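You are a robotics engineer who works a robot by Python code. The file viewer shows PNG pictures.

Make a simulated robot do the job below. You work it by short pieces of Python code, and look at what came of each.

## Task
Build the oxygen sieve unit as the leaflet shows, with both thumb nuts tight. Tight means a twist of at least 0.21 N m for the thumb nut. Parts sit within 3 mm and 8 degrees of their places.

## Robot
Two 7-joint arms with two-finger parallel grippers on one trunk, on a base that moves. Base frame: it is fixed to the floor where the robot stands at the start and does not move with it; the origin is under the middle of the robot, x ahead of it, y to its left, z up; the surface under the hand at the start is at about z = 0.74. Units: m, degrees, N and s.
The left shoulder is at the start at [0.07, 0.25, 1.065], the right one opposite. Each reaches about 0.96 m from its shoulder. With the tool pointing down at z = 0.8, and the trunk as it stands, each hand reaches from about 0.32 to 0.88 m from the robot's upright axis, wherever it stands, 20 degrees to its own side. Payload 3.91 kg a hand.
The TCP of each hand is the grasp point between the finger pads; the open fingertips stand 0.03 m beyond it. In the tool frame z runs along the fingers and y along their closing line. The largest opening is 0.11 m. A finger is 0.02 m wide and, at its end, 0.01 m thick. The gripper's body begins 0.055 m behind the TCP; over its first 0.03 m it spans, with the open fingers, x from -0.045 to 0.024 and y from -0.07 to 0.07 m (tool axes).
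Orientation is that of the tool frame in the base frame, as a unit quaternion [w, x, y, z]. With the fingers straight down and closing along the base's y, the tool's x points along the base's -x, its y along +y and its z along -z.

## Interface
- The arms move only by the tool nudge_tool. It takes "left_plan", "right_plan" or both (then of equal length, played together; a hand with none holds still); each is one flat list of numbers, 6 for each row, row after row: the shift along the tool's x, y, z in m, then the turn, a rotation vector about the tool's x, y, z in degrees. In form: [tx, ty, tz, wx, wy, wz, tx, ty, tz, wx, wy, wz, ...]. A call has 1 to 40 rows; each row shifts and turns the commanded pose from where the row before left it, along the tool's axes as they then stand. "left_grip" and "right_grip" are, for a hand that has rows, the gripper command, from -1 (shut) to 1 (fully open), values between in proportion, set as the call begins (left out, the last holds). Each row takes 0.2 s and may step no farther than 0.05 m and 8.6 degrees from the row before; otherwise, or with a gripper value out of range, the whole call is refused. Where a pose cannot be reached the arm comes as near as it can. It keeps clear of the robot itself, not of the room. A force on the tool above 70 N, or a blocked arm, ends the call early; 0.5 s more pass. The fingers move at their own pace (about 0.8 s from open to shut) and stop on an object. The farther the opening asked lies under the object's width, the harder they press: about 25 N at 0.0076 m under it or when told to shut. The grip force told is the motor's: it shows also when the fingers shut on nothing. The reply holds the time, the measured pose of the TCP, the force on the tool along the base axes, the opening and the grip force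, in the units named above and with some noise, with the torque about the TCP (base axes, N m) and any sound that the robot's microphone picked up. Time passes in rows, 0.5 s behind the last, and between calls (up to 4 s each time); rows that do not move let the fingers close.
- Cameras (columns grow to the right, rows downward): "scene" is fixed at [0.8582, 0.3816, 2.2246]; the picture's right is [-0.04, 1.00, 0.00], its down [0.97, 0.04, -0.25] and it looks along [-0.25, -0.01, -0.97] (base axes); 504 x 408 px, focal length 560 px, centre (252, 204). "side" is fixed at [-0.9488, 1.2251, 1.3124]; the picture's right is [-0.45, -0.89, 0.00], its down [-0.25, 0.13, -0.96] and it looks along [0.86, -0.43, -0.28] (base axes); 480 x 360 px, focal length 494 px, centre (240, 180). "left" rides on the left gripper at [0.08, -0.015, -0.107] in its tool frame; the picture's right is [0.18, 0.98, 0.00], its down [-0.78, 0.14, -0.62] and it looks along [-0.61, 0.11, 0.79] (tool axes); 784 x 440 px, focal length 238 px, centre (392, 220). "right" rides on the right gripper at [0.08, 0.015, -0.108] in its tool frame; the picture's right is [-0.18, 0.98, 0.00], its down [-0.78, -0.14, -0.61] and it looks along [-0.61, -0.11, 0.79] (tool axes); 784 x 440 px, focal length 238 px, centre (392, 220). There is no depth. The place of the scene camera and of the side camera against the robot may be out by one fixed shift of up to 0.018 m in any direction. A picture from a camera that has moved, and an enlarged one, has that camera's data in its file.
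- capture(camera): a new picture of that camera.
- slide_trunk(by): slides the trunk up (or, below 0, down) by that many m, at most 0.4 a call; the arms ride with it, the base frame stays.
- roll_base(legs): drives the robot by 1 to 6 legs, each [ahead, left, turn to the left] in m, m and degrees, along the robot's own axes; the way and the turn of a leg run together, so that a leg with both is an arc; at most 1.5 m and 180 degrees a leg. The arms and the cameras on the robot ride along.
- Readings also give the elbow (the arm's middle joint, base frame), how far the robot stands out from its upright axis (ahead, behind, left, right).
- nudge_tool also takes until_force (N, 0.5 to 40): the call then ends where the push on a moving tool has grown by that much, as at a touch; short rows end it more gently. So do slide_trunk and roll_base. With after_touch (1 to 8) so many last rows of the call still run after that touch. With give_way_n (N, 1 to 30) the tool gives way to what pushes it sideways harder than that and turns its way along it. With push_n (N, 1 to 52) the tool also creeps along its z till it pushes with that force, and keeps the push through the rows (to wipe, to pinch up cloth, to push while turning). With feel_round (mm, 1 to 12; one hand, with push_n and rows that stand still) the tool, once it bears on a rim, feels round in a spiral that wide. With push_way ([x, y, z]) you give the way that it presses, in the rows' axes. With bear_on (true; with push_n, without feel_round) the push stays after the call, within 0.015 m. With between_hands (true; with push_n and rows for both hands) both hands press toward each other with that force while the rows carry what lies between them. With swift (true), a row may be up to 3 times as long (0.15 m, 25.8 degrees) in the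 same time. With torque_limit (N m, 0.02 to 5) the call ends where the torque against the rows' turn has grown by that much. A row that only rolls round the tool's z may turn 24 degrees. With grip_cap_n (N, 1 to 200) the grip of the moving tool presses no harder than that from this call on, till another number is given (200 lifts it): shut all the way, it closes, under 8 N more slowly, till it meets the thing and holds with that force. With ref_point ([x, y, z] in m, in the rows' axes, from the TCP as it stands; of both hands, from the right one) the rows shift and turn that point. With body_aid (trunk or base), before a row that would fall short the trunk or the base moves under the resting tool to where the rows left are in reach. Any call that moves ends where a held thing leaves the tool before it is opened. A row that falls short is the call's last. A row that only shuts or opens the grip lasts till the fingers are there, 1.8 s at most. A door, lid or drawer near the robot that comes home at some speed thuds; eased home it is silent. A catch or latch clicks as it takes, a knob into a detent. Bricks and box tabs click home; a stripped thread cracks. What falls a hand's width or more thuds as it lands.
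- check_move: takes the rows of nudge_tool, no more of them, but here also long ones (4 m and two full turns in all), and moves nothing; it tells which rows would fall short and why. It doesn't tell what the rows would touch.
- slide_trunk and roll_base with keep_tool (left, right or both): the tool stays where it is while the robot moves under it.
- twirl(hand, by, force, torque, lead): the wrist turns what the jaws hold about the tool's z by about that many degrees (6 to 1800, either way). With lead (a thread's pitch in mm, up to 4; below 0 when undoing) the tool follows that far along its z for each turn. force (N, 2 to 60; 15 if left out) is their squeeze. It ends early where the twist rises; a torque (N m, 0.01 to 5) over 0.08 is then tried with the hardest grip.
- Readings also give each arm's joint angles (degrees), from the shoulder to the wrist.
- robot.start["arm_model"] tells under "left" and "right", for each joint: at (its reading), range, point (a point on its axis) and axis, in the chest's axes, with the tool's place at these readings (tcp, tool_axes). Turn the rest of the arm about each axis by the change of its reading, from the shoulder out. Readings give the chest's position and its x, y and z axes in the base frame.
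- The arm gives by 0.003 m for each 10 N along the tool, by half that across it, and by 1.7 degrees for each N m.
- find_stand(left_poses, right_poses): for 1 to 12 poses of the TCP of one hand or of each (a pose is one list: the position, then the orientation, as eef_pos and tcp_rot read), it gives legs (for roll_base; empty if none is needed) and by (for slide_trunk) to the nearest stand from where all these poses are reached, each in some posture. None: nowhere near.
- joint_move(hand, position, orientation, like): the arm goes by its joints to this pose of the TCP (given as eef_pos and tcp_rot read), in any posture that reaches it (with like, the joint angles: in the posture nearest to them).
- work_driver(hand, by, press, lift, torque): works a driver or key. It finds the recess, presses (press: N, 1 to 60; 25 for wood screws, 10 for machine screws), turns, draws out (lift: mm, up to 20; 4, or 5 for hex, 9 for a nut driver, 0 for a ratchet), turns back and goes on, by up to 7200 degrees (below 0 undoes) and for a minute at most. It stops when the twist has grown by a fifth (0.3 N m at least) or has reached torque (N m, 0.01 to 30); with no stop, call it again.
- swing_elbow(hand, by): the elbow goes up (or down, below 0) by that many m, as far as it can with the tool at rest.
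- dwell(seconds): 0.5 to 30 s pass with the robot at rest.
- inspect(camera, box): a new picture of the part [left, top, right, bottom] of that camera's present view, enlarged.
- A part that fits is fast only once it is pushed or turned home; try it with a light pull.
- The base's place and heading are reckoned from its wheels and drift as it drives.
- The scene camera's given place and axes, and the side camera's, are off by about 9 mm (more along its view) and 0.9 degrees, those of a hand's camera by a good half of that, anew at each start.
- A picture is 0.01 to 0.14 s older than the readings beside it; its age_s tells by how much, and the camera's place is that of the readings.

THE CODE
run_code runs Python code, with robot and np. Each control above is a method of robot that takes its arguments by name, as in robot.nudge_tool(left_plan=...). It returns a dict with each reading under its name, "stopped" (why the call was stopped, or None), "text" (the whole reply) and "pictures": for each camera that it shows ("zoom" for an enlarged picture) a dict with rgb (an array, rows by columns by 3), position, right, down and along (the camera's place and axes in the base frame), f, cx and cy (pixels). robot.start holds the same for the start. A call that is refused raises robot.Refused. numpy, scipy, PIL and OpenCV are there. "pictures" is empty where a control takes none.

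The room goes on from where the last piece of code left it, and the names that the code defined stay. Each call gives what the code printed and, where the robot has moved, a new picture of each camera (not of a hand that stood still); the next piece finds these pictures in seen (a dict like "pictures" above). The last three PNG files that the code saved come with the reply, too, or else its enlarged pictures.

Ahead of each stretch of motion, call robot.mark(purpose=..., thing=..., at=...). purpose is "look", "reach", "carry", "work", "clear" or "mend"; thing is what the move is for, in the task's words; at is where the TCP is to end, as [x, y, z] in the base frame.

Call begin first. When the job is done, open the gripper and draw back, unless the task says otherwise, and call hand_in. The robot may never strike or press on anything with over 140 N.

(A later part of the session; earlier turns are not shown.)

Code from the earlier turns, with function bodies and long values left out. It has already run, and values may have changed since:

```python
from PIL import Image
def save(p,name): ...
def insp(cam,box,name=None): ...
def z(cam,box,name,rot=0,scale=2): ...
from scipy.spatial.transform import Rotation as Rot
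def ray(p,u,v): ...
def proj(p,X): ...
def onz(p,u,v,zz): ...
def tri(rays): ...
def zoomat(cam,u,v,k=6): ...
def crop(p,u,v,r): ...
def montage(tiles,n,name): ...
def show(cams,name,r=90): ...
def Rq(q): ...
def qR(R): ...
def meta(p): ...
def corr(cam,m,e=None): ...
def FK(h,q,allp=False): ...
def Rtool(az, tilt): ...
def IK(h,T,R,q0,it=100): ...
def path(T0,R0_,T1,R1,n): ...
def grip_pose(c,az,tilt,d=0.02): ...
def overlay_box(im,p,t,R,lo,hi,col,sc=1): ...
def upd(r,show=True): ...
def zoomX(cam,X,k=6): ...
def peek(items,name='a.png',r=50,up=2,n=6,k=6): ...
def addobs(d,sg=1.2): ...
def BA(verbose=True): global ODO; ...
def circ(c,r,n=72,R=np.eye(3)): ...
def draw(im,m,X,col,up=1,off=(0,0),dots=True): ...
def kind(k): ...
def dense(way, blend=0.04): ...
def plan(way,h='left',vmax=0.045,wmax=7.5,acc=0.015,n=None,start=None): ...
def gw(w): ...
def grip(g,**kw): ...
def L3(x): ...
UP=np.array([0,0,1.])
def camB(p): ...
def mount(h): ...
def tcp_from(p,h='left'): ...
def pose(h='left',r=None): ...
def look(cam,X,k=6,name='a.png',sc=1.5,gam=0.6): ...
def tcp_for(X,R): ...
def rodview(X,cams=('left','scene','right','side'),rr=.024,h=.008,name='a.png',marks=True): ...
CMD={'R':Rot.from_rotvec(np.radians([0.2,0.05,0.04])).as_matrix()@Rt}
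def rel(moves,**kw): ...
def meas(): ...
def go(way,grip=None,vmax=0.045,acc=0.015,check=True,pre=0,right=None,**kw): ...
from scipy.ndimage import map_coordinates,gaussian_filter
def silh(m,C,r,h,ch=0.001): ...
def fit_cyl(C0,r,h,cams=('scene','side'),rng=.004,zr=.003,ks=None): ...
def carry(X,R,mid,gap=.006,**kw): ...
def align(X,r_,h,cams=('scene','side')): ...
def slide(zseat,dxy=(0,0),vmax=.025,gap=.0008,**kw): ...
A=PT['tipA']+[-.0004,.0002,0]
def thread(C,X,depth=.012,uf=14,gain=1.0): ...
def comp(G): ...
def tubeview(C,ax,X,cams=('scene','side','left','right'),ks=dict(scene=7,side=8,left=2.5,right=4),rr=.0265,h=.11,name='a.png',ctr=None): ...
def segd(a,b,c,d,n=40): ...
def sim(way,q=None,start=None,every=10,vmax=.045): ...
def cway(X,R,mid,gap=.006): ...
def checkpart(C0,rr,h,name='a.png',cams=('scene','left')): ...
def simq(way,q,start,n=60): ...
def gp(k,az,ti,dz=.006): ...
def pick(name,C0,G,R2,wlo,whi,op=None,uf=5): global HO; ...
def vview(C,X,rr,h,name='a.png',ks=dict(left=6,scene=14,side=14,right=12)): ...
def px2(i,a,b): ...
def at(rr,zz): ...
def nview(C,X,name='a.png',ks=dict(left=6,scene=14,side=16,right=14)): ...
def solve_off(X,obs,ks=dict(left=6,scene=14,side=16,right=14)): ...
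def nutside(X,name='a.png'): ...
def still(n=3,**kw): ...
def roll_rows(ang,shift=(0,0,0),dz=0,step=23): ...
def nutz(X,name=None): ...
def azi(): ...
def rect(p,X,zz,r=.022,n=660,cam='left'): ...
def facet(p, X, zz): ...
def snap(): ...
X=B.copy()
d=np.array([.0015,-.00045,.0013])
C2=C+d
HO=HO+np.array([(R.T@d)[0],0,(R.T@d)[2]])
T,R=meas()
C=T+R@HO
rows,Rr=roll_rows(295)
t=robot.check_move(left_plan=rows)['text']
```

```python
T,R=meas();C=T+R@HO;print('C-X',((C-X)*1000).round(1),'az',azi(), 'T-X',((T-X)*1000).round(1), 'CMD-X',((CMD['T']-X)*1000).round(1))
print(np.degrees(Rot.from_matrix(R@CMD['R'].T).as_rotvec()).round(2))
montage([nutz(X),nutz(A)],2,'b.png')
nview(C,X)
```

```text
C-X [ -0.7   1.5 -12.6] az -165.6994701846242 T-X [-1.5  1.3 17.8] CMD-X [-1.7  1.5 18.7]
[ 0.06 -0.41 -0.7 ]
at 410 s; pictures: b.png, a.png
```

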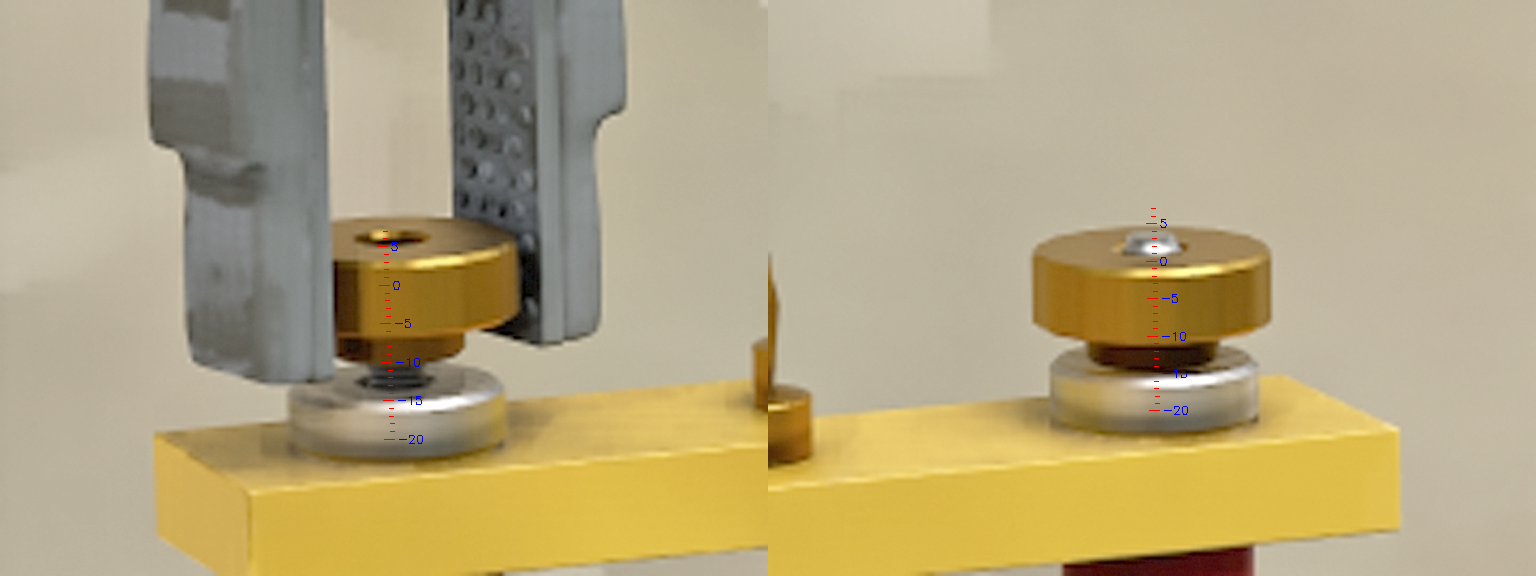

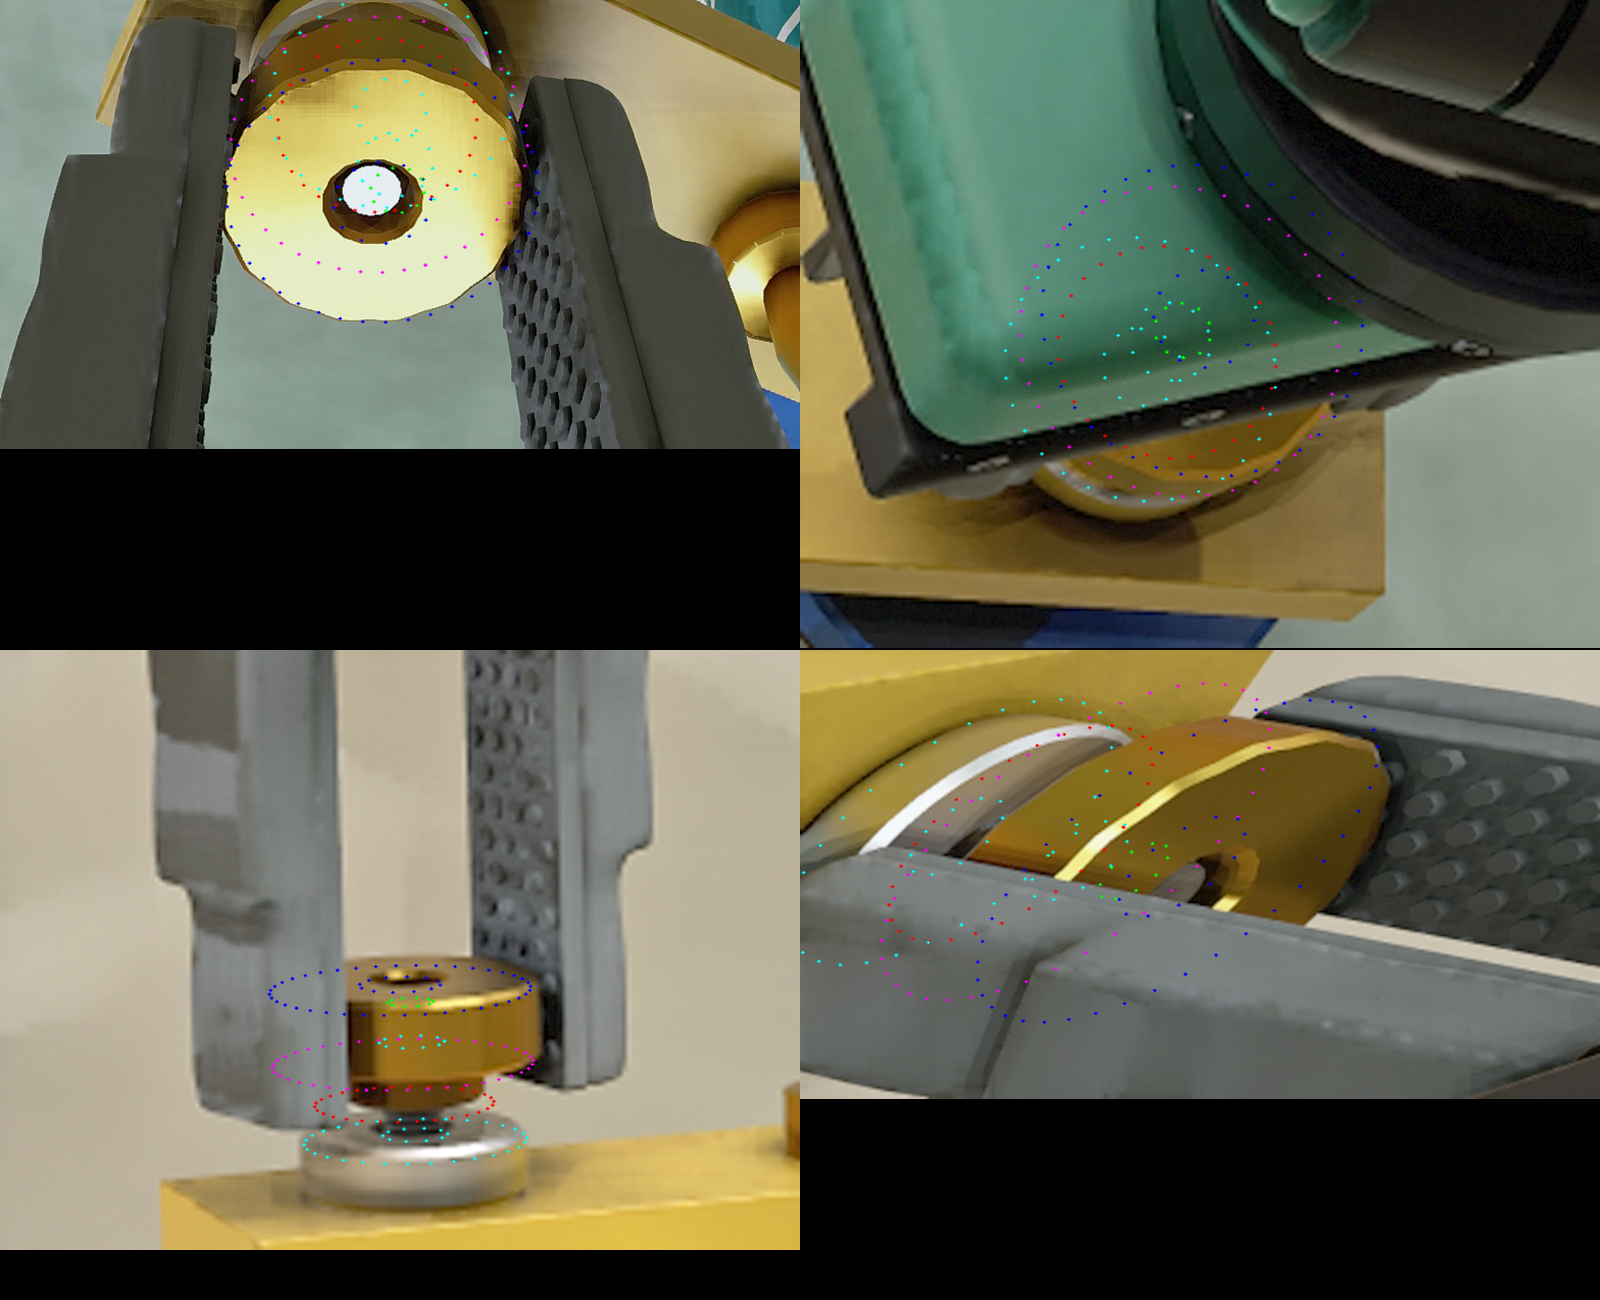

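```python
ims=[]
def stroke(ang=295,back=295,lim=.15):
    rows,Rb=roll_rows(-back)
    r=upd(robot.nudge_tool(left_plan=[0.]*12+rows,left_grip=gw(.041)),show=False);CMD['R']=Rb
    print('back w',r['left_width'],'j7',r['left_joint angles'][6],r['stopped'])
    assert not r['stopped']
    r=grip(-1)
    assert .028<r['left_width']<.035
    rows,Rf=roll_rows(ang,dz=ang/360*.00125)
    r=upd(robot.nudge_tool(left_plan=rows,torque_limit=lim))
    if not r['stopped']: CMD['R']=Rf
    ims.append(nutz(X))
    return r
for i in range(2):
    r=stroke()
    if r['stopped']: break
montage(ims,2,'b.png')
```

```text
back w 0.0413 j7 142.3 None
t 415.4 stop: None pos [0.5754 0.6948 1.0071] F [3.5, -0.3, 1.9] M [-0.03, 0.05, 0.03] w 0.0304 gf 24.9
   q [34.8, 68.6, -25.1, 93.5, 72.6, -101.9, 142.2] elb [0.2081, 0.7501, 1.1306] chest [0.0452, 0.1332, 1.2445]
t 418.7 stop: None pos [0.5757 0.6943 1.0065] F [4.0, 2.9, 3.2] M [0.05, -0.02, 0.01] w 0.0303 gf 25.4
   q [43.4, 73.6, -39.6, 93.7, 78.0, -95.1, -151.5] elb [0.2041, 0.7626, 1.1672] chest [0.0442, 0.1346, 1.247]
back w 0.0415 j7 141.6 None
t 423.5 stop: None pos [0.5756 0.6953 1.0057] F [2.0, 2.1, 0.1] M [0.0, 0.01, -0.01] w 0.0308 gf 25.1
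   q [31.7, 66.9, -20.9, 93.8, 70.4, -102.9, 141.7] elb [0.2122, 0.7465, 1.1169] chest [0.0442, 0.1348, 1.2484]
t 426.7 stop: None pos [0.5742 0.6944 1.0035] F [1.6, 1.6, 1.4] M [0.0, -0.04, -0.04] w 0.0308 gf 25.1
   q [41.9, 73.2, -37.9, 93.7, 77.5, -95.2, -151.7] elb [0.2062, 0.7628, 1.1646] chest [0.0442, 0.1344, 1.2484]
at 427 s; pictures: scene, left, side, b.png
```

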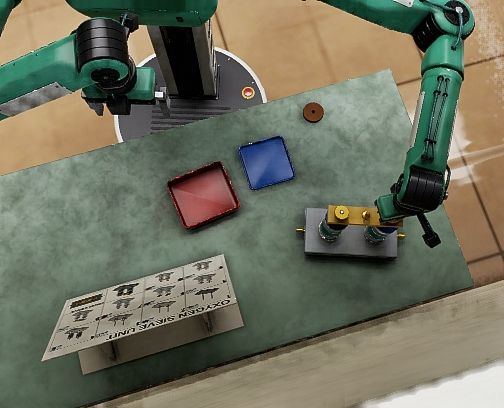

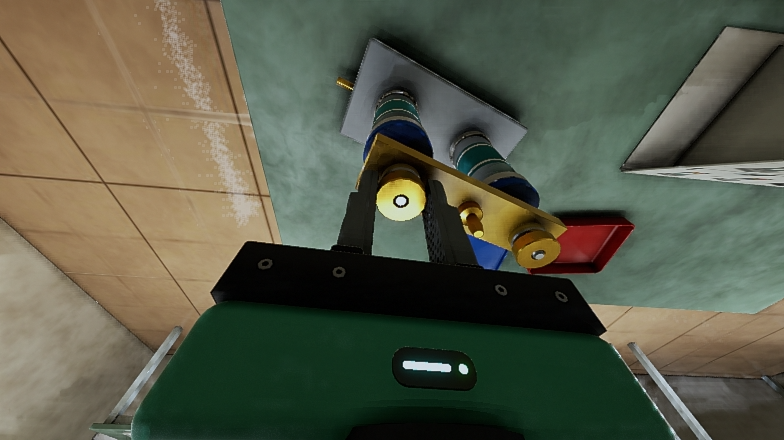

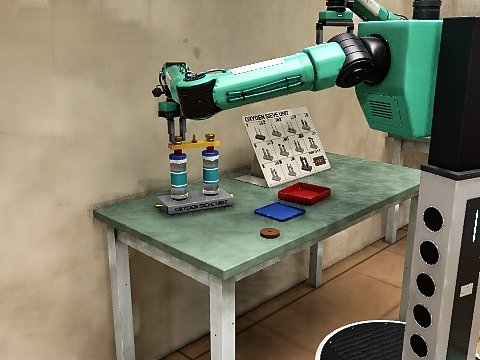

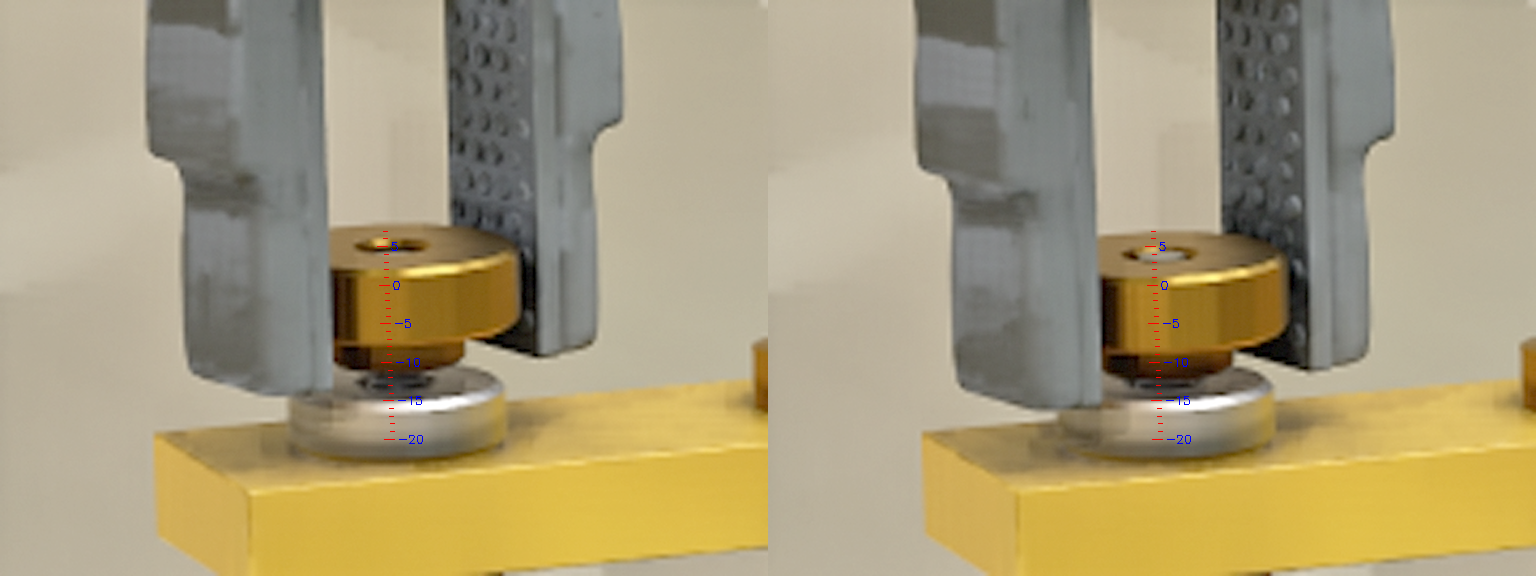

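```python
ims=[]
for i in range(2):
    r=stroke()
    if r['stopped']: break
ims.append(nutz(A))
montage(ims,2,'b.png')
```

```text
back w 0.0407 j7 142.0 None
t 431.2 stop: None pos [0.5758 0.6936 1.0043] F [3.6, 2.6, 0.2] M [0.02, 0.02, 0.03] w 0.0311 gf 25.2
   q [32.3, 66.9, -21.6, 93.6, 70.5, -103.2, 141.5] elb [0.2179, 0.7453, 1.1217] chest [0.0448, 0.1355, 1.2476]
t 434.6 stop: None pos [0.5754 0.6942 1.0044] F [5.3, 4.1, 0.0] M [0.02, -0.08, 0.02] w 0.0311 gf 25.2
   q [42.9, 73.7, -39.6, 93.9, 77.9, -94.4, -151.3] elb [0.2062, 0.7618, 1.1662] chest [0.0455, 0.1347, 1.2478]
back w 0.0411 j7 141.4 None
t 439.9 stop: None pos [0.5752 0.6948 1.002 ] F [0.6, 1.8, 0.8] M [0.07, -0.01, 0.01] w 0.0311 gf 25.0
   q [31.3, 66.3, -20.1, 93.5, 69.9, -103.3, 141.4] elb [0.2114, 0.7472, 1.1135] chest [0.044, 0.1353, 1.2481]
t 443.0 stop: stopped in row 14 (left hand): the torque grew by the amount asked; the commanded pose is now the measured one pos [0.5751 0.6947 1.0009] F [-3.2, -0.1, 0.3] M [0.02, -0.03, -0.1] w 0.0302 gf 24.7
   q [41.0, 72.7, -37.0, 93.5, 77.0, -95.7, -127.2] elb [0.2062, 0.7589, 1.1598] chest [0.0435, 0.1345, 1.2486]
at 443 s; pictures: scene, left, side, b.png
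```

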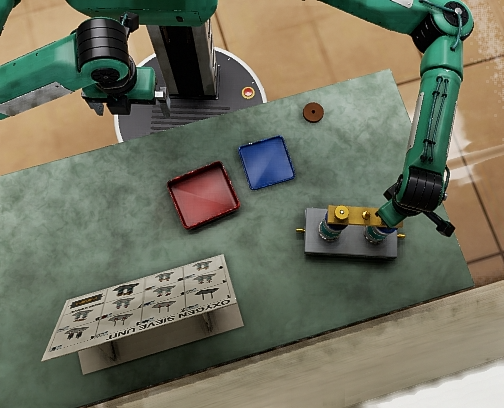

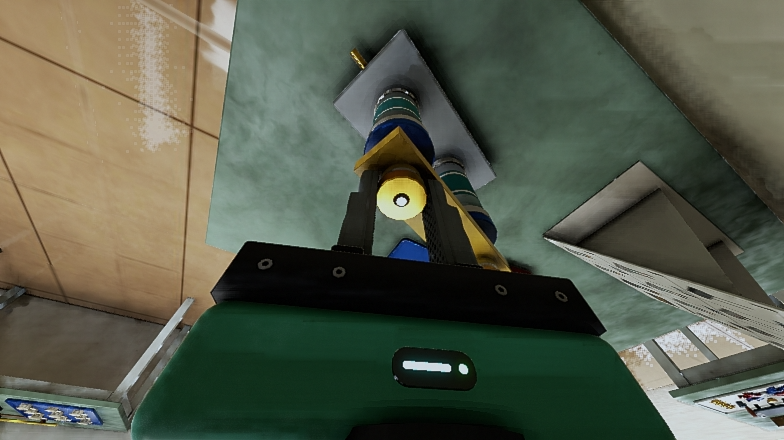

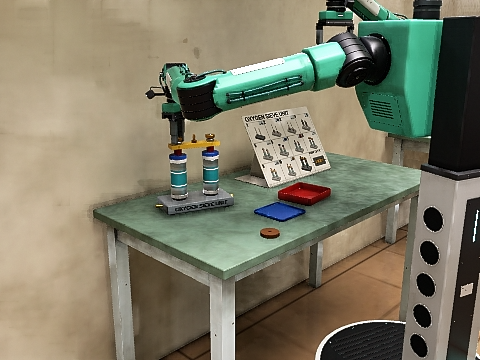

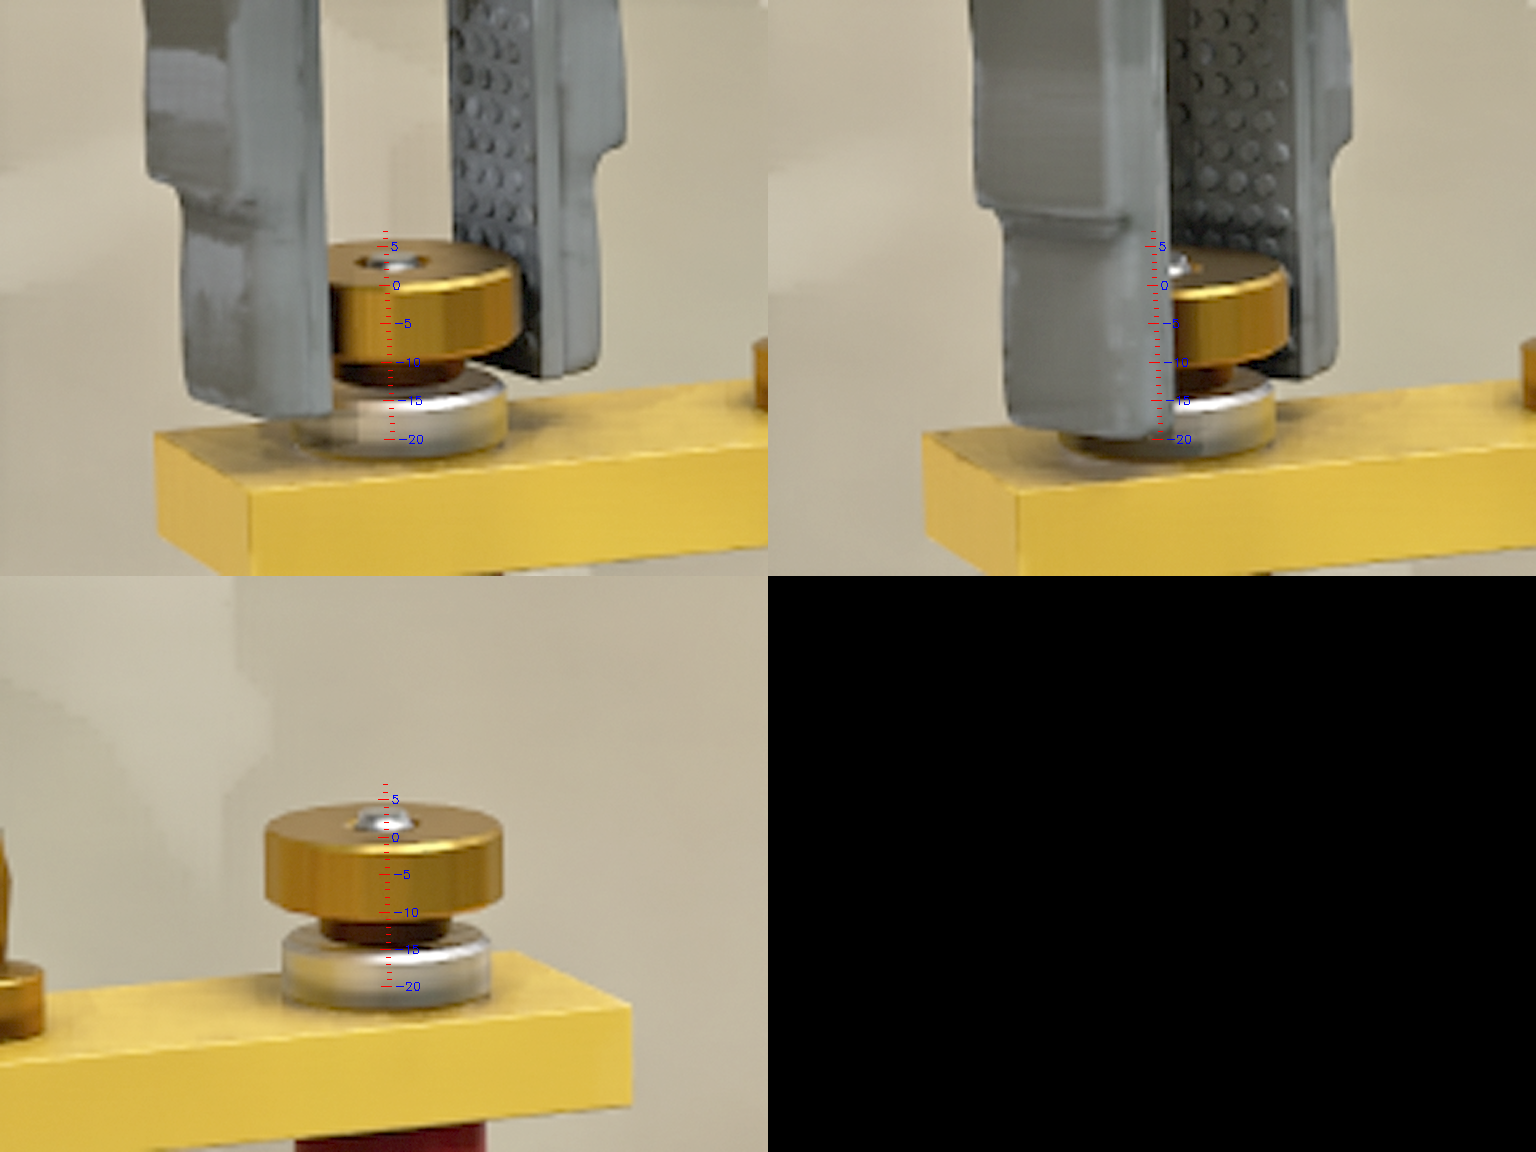

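```python
f0=facet(snap(),X,.9882);print('az',azi())
r=upd(robot.nudge_tool(left_plan=[0,0,0,0,0,2.5]*14+[0.]*18,torque_limit=0.36))
print(r['text'])
f1=facet(snap(),X,.9882);print('az',azi())
montage([f0,f1],2,'a.png')
```

```text
{16: np.float64(-6.379), 18: np.float64(-5.226), 20: np.float64(-5.32)} N 16 phase cw 6.9 R 15.52
az -140.9669710933924
t 448.2 stop: stopped in row 12 (left hand): the torque grew by the amount asked; the commanded pose is now the measured one pos [0.5755 0.6941 1.0011] F [-0.9, 0.1, 1.2] M [0.05, -0.01, -0.03] w 0.0302 gf 25.3
   q [41.8, 72.8, -38.0, 93.2, 77.3, -95.7, -153.4] elb [0.2066, 0.7579, 1.1636] chest [0.0435, 0.1345, 1.2487]
time: 448.2
left_eef_pos: [0.5755, 0.6941, 1.0011]
left_tcp_rot: [0.0, 0.993, 0.114, -0.002]
left_contact_force: [-0.9, 0.1, 1.2]
left_ft_torque: [0.05, -0.01, -0.03]
left_width: 0.0302
left_finger_force: 25.3
left_joint angles: [41.8, 72.8, -38.0, 93.2, 77.3, -95.7, -153.4]
left_elbow: [0.2066, 0.7579, 1.1636]
right_eef_pos: [0.4635, 0.1598, 1.2863]
right_tcp_rot: [-0.001, 0.0, 1.0, 0.0]
right_contact_force: [0.4, -0.4, 0.4]
right_ft_torque: [-0.01, 0.0, 0.0]
right_width: 0.1099
right_finger_force: 0.2
right_joint angles: [98.5, 10.4, -62.7, 105.2, -73.1, 115.0, -79.5]
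right_elbow: [0.5042, -0.1713, 1.3159]
left joints allow a turn about the tool's z of: [20.0, -330.0]
trunk travel left (down, up): [-0.684, 0.256]
robot x, y, heading: [0.0357, 0.1326, 0.2]
stands out: [0.637, 0.29, 0.703, 0.373]
chest position: [0.0435, 0.1345, 1.2487]
chest axes: [[1.0, 0.0001, -0.0032], [-0.0001, 1.0, -0.0019], [0.0032, 0.0019, 1.0]]
stopped in row 12 (left hand): the torque grew by the amount asked; the commanded pose is now the measured one
{16: np.float64(-6.002), 18: np.float64(-5.01), 20: np.float64(-5.092)} N 16 phase cw 7.4 R 15.56
az -167.0502304239654
at 448 s; pictures: scene, left, side, a.png
```

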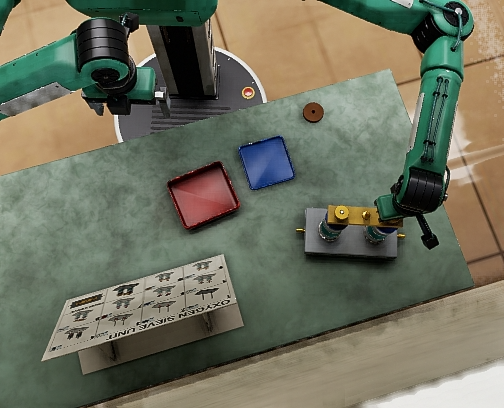

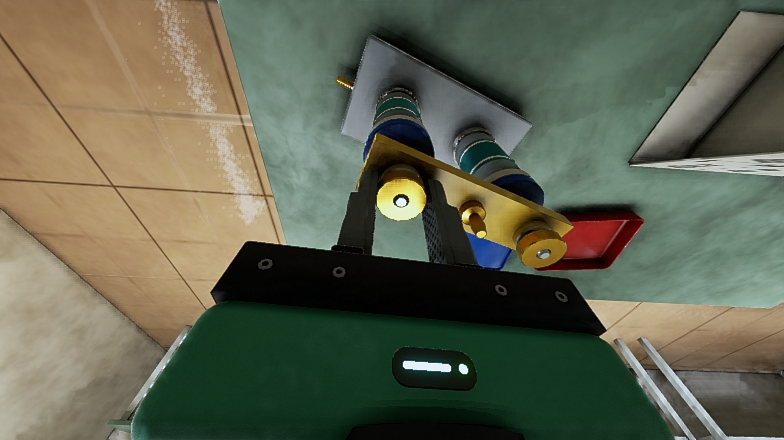

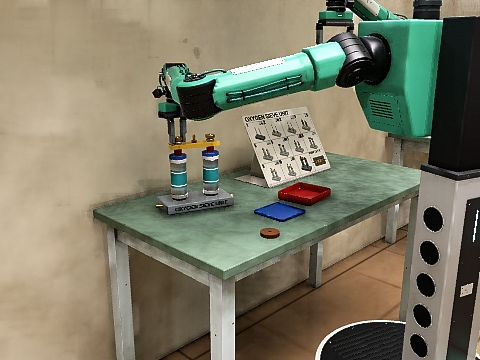

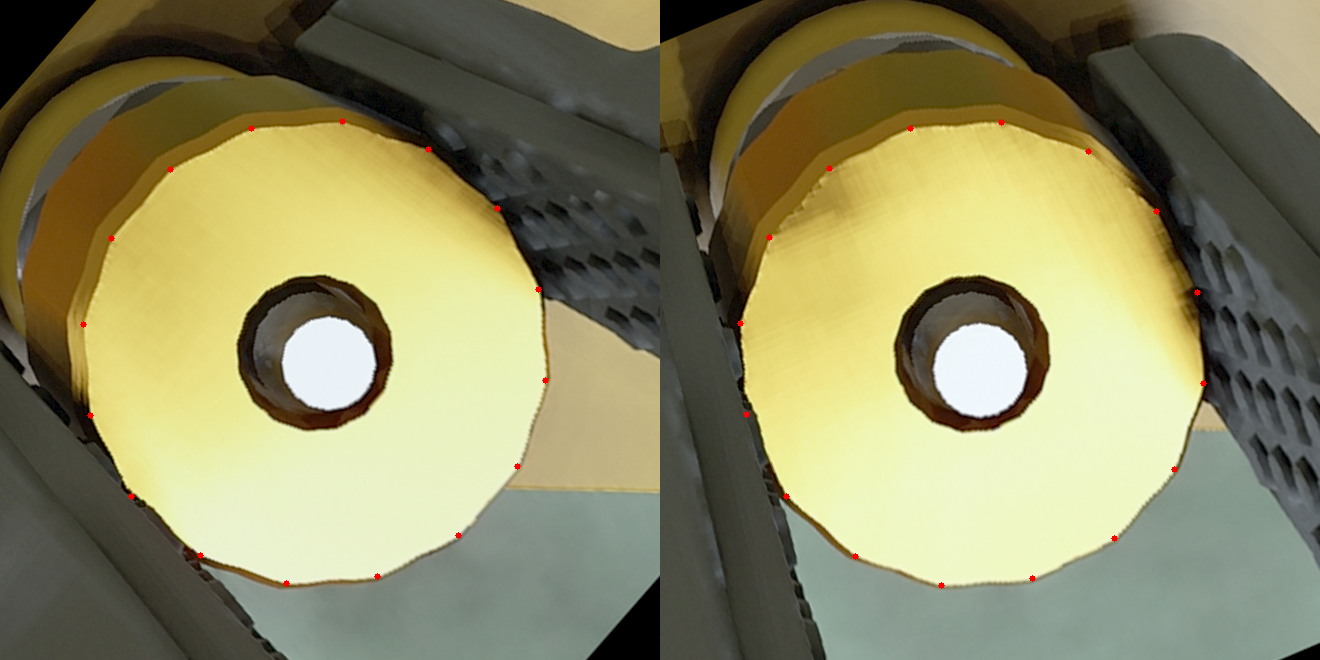

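```python
def grain(im,c):
    g=im.astype(float)[...,2]+im.astype(float)[...,1]
    h=gaussian_filter(g,1.2)-gaussian_filter(g,7)
    yy,xx=np.mgrid[:660,:660];rr=np.hypot(xx-c[0],yy-c[1]);mk=(rr>100)&(rr<205)
    h=h*mk
    F=np.abs(np.fft.fftshift(np.fft.fft2(h*gaussian_filter(mk.astype(float),8)**2)))**2
    a=np.arange(0,180,1.);rs=np.arange(15,110)
    P=np.array([map_coordinates(F,[330+rs*np.sin(np.radians(t)),330+rs*np.cos(np.radians(t))],order=1).mean() for t in a])
    print('peaks',a[np.argsort(-gaussian_filter(P,1.5,mode='wrap'))[:6]])
    return np.clip(128+h*25,0,255).astype(np.uint8)[...,None].repeat(3,2)
montage([grain(f0,(315,353)),grain(f1,(312,354))],2,'a.png')
```

```text
peaks [129. 128. 130. 127. 131. 126.]
peaks [153. 152. 154. 151. 155. 156.]
at 448 s; pictures: a.png
```

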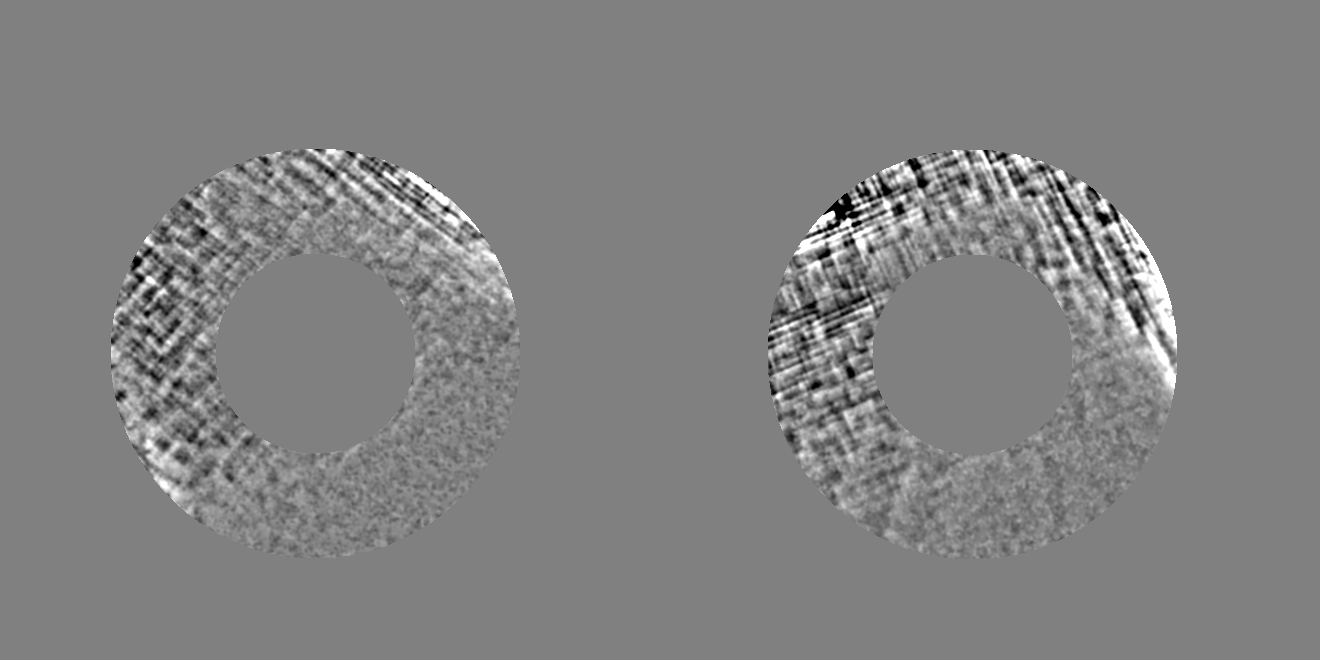

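```python
r=upd(robot.nudge_tool(left_plan=[0,0,0,0,0,2.0]*6+[0.]*24))
f2=facet(snap(),X,.9882);print('az',azi())
montage([f1,f2],2,'a.png')
```

```text
t 450.2 stop: None pos [0.5754 0.6943 1.001 ] F [-0.3, -0.4, 0.1] M [0.25, -0.03, 0.21] w 0.0308 gf 24.7
   q [42.0, 72.9, -38.4, 93.2, 77.5, -95.4, -164.6] elb [0.2085, 0.7591, 1.1649] chest [0.0436, 0.1344, 1.2487]
{16: np.float64(-5.637), 18: np.float64(-4.795), 20: np.float64(-4.823)} N 16 phase cw 14.1 R 15.47
az -178.380913836958
at 450 s; pictures: scene, left, side, a.png
```

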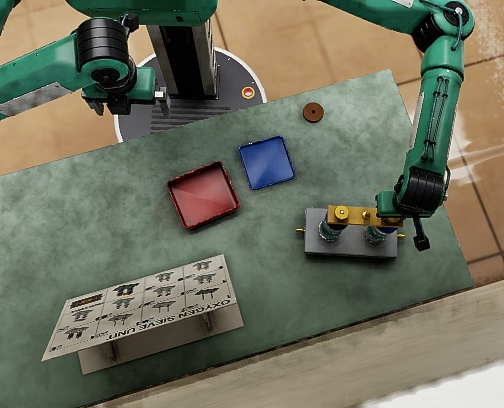

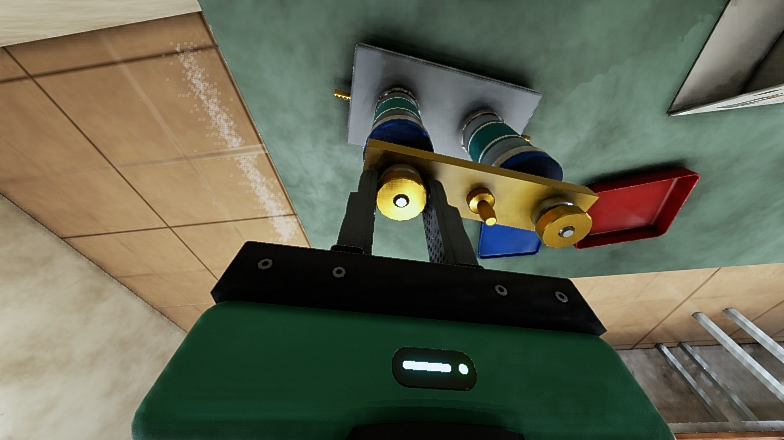

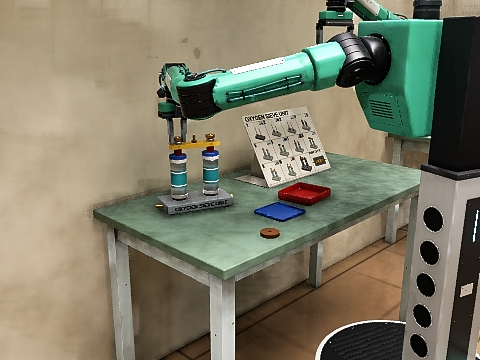

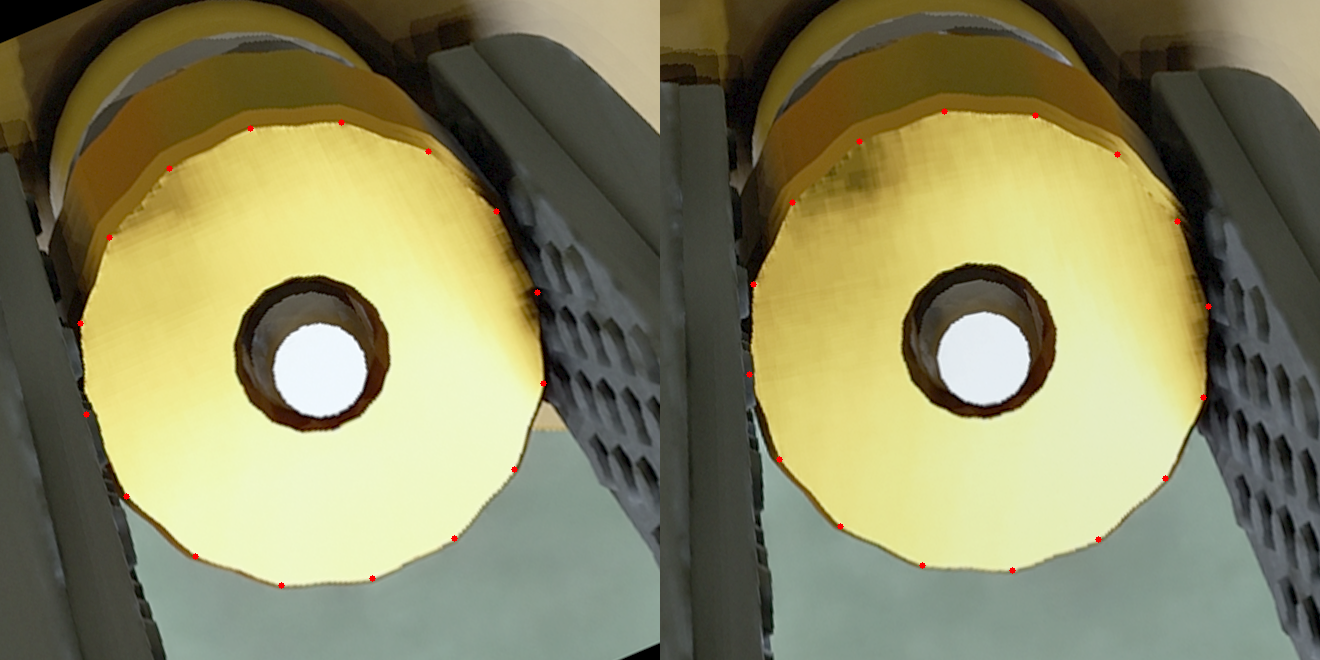

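```python
T,R=meas();CMD['R']=R
rows,Rb=roll_rows(-75)
r=upd(robot.nudge_tool(left_plan=[0.]*12+rows,left_grip=gw(.041)));CMD['R']=Rb
fa=facet(snap(),X,.9882);print('az',azi())
r=grip(-1)
r=upd(robot.nudge_tool(left_plan=[0,0,0,0,0,2.5]*8+[0.]*18))
fb=facet(snap(),X,.9882);print('az',azi())
montage([fa,fb],2,'a.png')
```

```text
t 452.3 stop: None pos [0.575  0.694  1.0015] F [0.3, 0.1, 0.0] M [0.0, 0.0, 0.05] w 0.0409 gf 0.1
   q [39.2, 71.8, -34.1, 93.4, 76.0, -97.1, -90.3] elb [0.2075, 0.76, 1.1539] chest [0.0438, 0.1345, 1.2487]
{16: np.float64(-4.706), 18: np.float64(-3.765), 20: np.float64(-3.837)} N 16 phase cw 14.0 R 15.42
az -103.67204065674875
t 452.9 stop: None pos [0.5758 0.6951 1.0016] F [3.2, 0.1, 0.4] M [-0.04, 0.04, 0.03] w 0.0308 gf 24.5
   q [39.2, 71.7, -34.1, 93.2, 76.1, -97.1, -90.5] elb [0.2106, 0.757, 1.1514] chest [0.0432, 0.1341, 1.2483]
t 455.2 stop: None pos [0.5757 0.6952 1.0016] F [0.4, 0.1, 0.5] M [-0.11, -0.1, 0.2] w 0.0309 gf 24.4
   q [39.9, 71.9, -35.0, 93.1, 76.5, -96.8, -109.9] elb [0.2101, 0.7606, 1.1558] chest [0.0447, 0.1344, 1.2492]
{16: np.float64(-6.115), 18: np.float64(-5.038), 20: np.float64(-5.042)} N 16 phase cw 14.4 R 15.42
az -123.16332709929155
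at 455 s; pictures: scene, left, side, a.png
```

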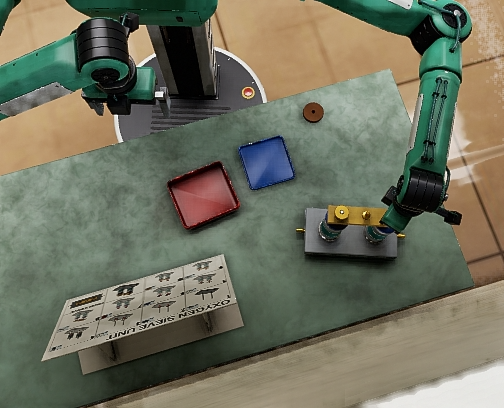

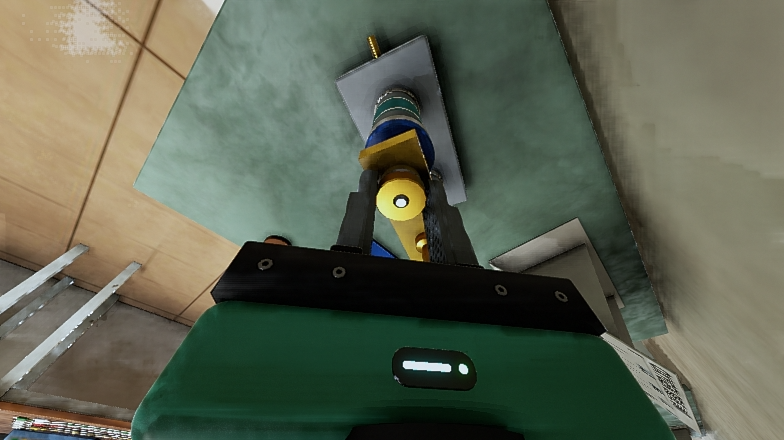

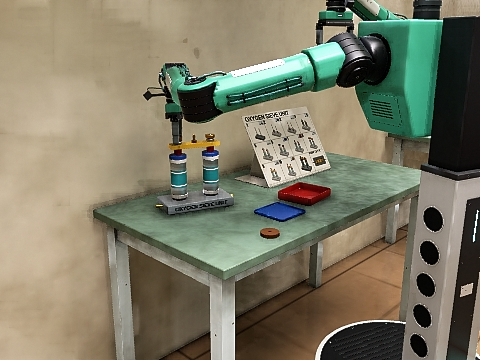

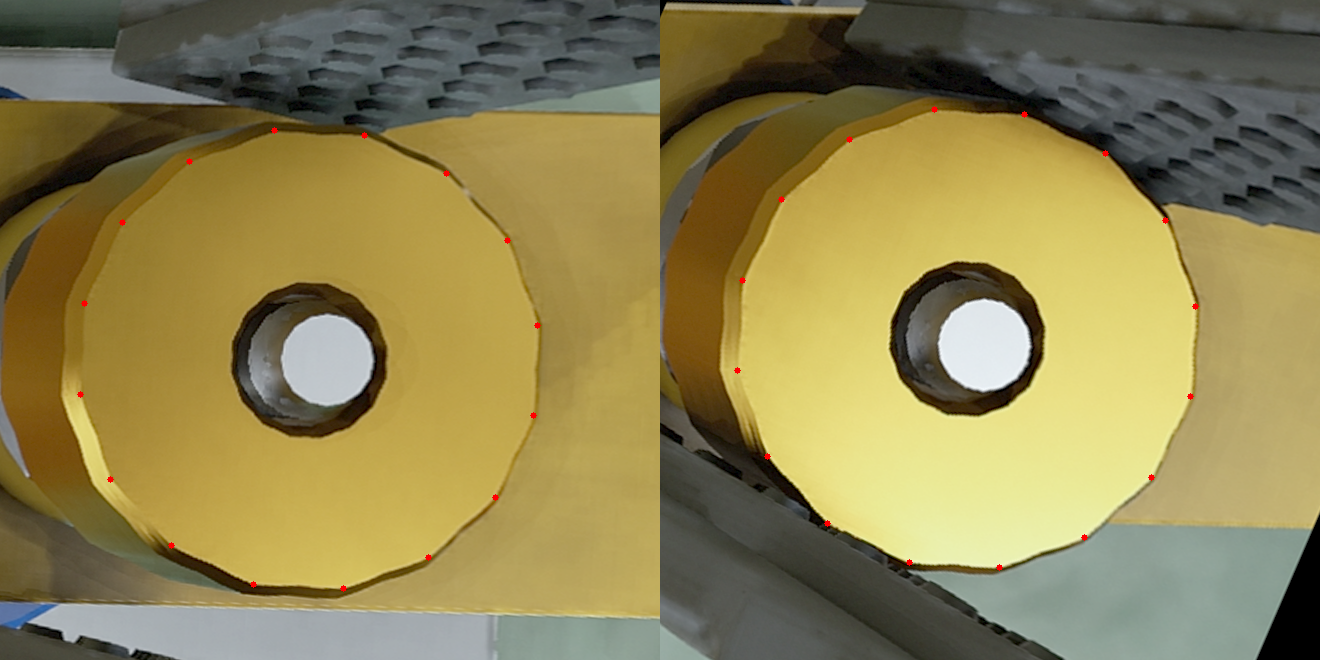

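```python
T,R=meas();CMD['T']=T.copy();CMD['R']=Rot.from_rotvec(np.radians([0,.3,0])).as_matrix()@R
GA=np.array([A[0]-.0008,A[1]+.0008,1.0025]);RA=Rtool(-60,0)
way=[(T+[0,0,.048],Rtool(-118,0),.02),(GA+[0,0,.048],Rtool(-65,0),.02),(GA,RA)]
sim(way,every=10)
robot.mark(purpose='reach',thing='first thumb nut',at=L3(GA))
r=go(way,grip=gw(.046),pre=2,vmax=.03,acc=.010)
fa=facet(snap(),A,.9882);print('az',azi())
T,R=meas();print('T-A',((T-A)*1000).round(1))
Image.fromarray(fa).save('b.png')
nview(A-UP*.0167,A)
```

```text
[0.576 0.695 1.002] [  40.   71.  -35.   92.   76.  -97. -110.] e0.000 elb [0.21 0.76 1.15] wr [0.58 0.7  1.19] forearm-rod 0.200
[0.576 0.695 1.036] [  43.   72.  -34.   93.   77. -101. -106.] e0.000 elb [0.22 0.76 1.16] wr [0.58 0.69 1.23] forearm-rod 0.233
[0.575 0.673 1.05 ] [  44.   70.  -33.   96.   77. -104.  -91.] e0.000 elb [0.22 0.76 1.16] wr [0.58 0.67 1.24] forearm-rod 0.244
[0.574 0.637 1.05 ] [  44.   68.  -33.   99.   76. -105.  -70.] e0.000 elb [0.23 0.75 1.15] wr [0.57 0.64 1.24] forearm-rod 0.244
[0.574 0.602 1.05 ] [  44.   65.  -33.  103.   76. -107.  -49.] e0.000 elb [0.25 0.74 1.13] wr [0.57 0.6  1.24] forearm-rod 0.244
[0.573 0.58  1.037] [  43.   63.  -33.  105.   74. -107.  -35.] e0.000 elb [0.25 0.73 1.12] wr [0.57 0.58 1.23] forearm-rod 0.228
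[0.573 0.579 1.002] [  40.   63.  -34.  104.   72. -103.  -32.] e0.000 elb [0.25 0.73 1.11] wr [0.57 0.58 1.19] forearm-rod 0.198
worst 0.1979765876983821
t 458.8 stop: None pos [0.5719 0.5792 1.0021] F [-0.2, 0.3, -0.5] M [0.01, 0.01, 0.01] w 0.0459 gf 0.1
   q [43.2, 65.7, -39.0, 105.2, 74.5, -100.7, -31.0] elb [0.2409, 0.7396, 1.13] chest [0.0437, 0.1332, 1.2476]
   rows 15 err mm [-1.5 -0.4 -0.2] deg [-0.18  0.01 -0.78]
{16: np.float64(-3.905), 18: np.float64(-3.473), 20: np.float64(-3.501)} N 16 phase cw 12.3 R 15.52
az -60.77610523369851
T-A [-2.3  0.4 12.3]
at 459 s; pictures: scene, left, side, b.png, a.png
```

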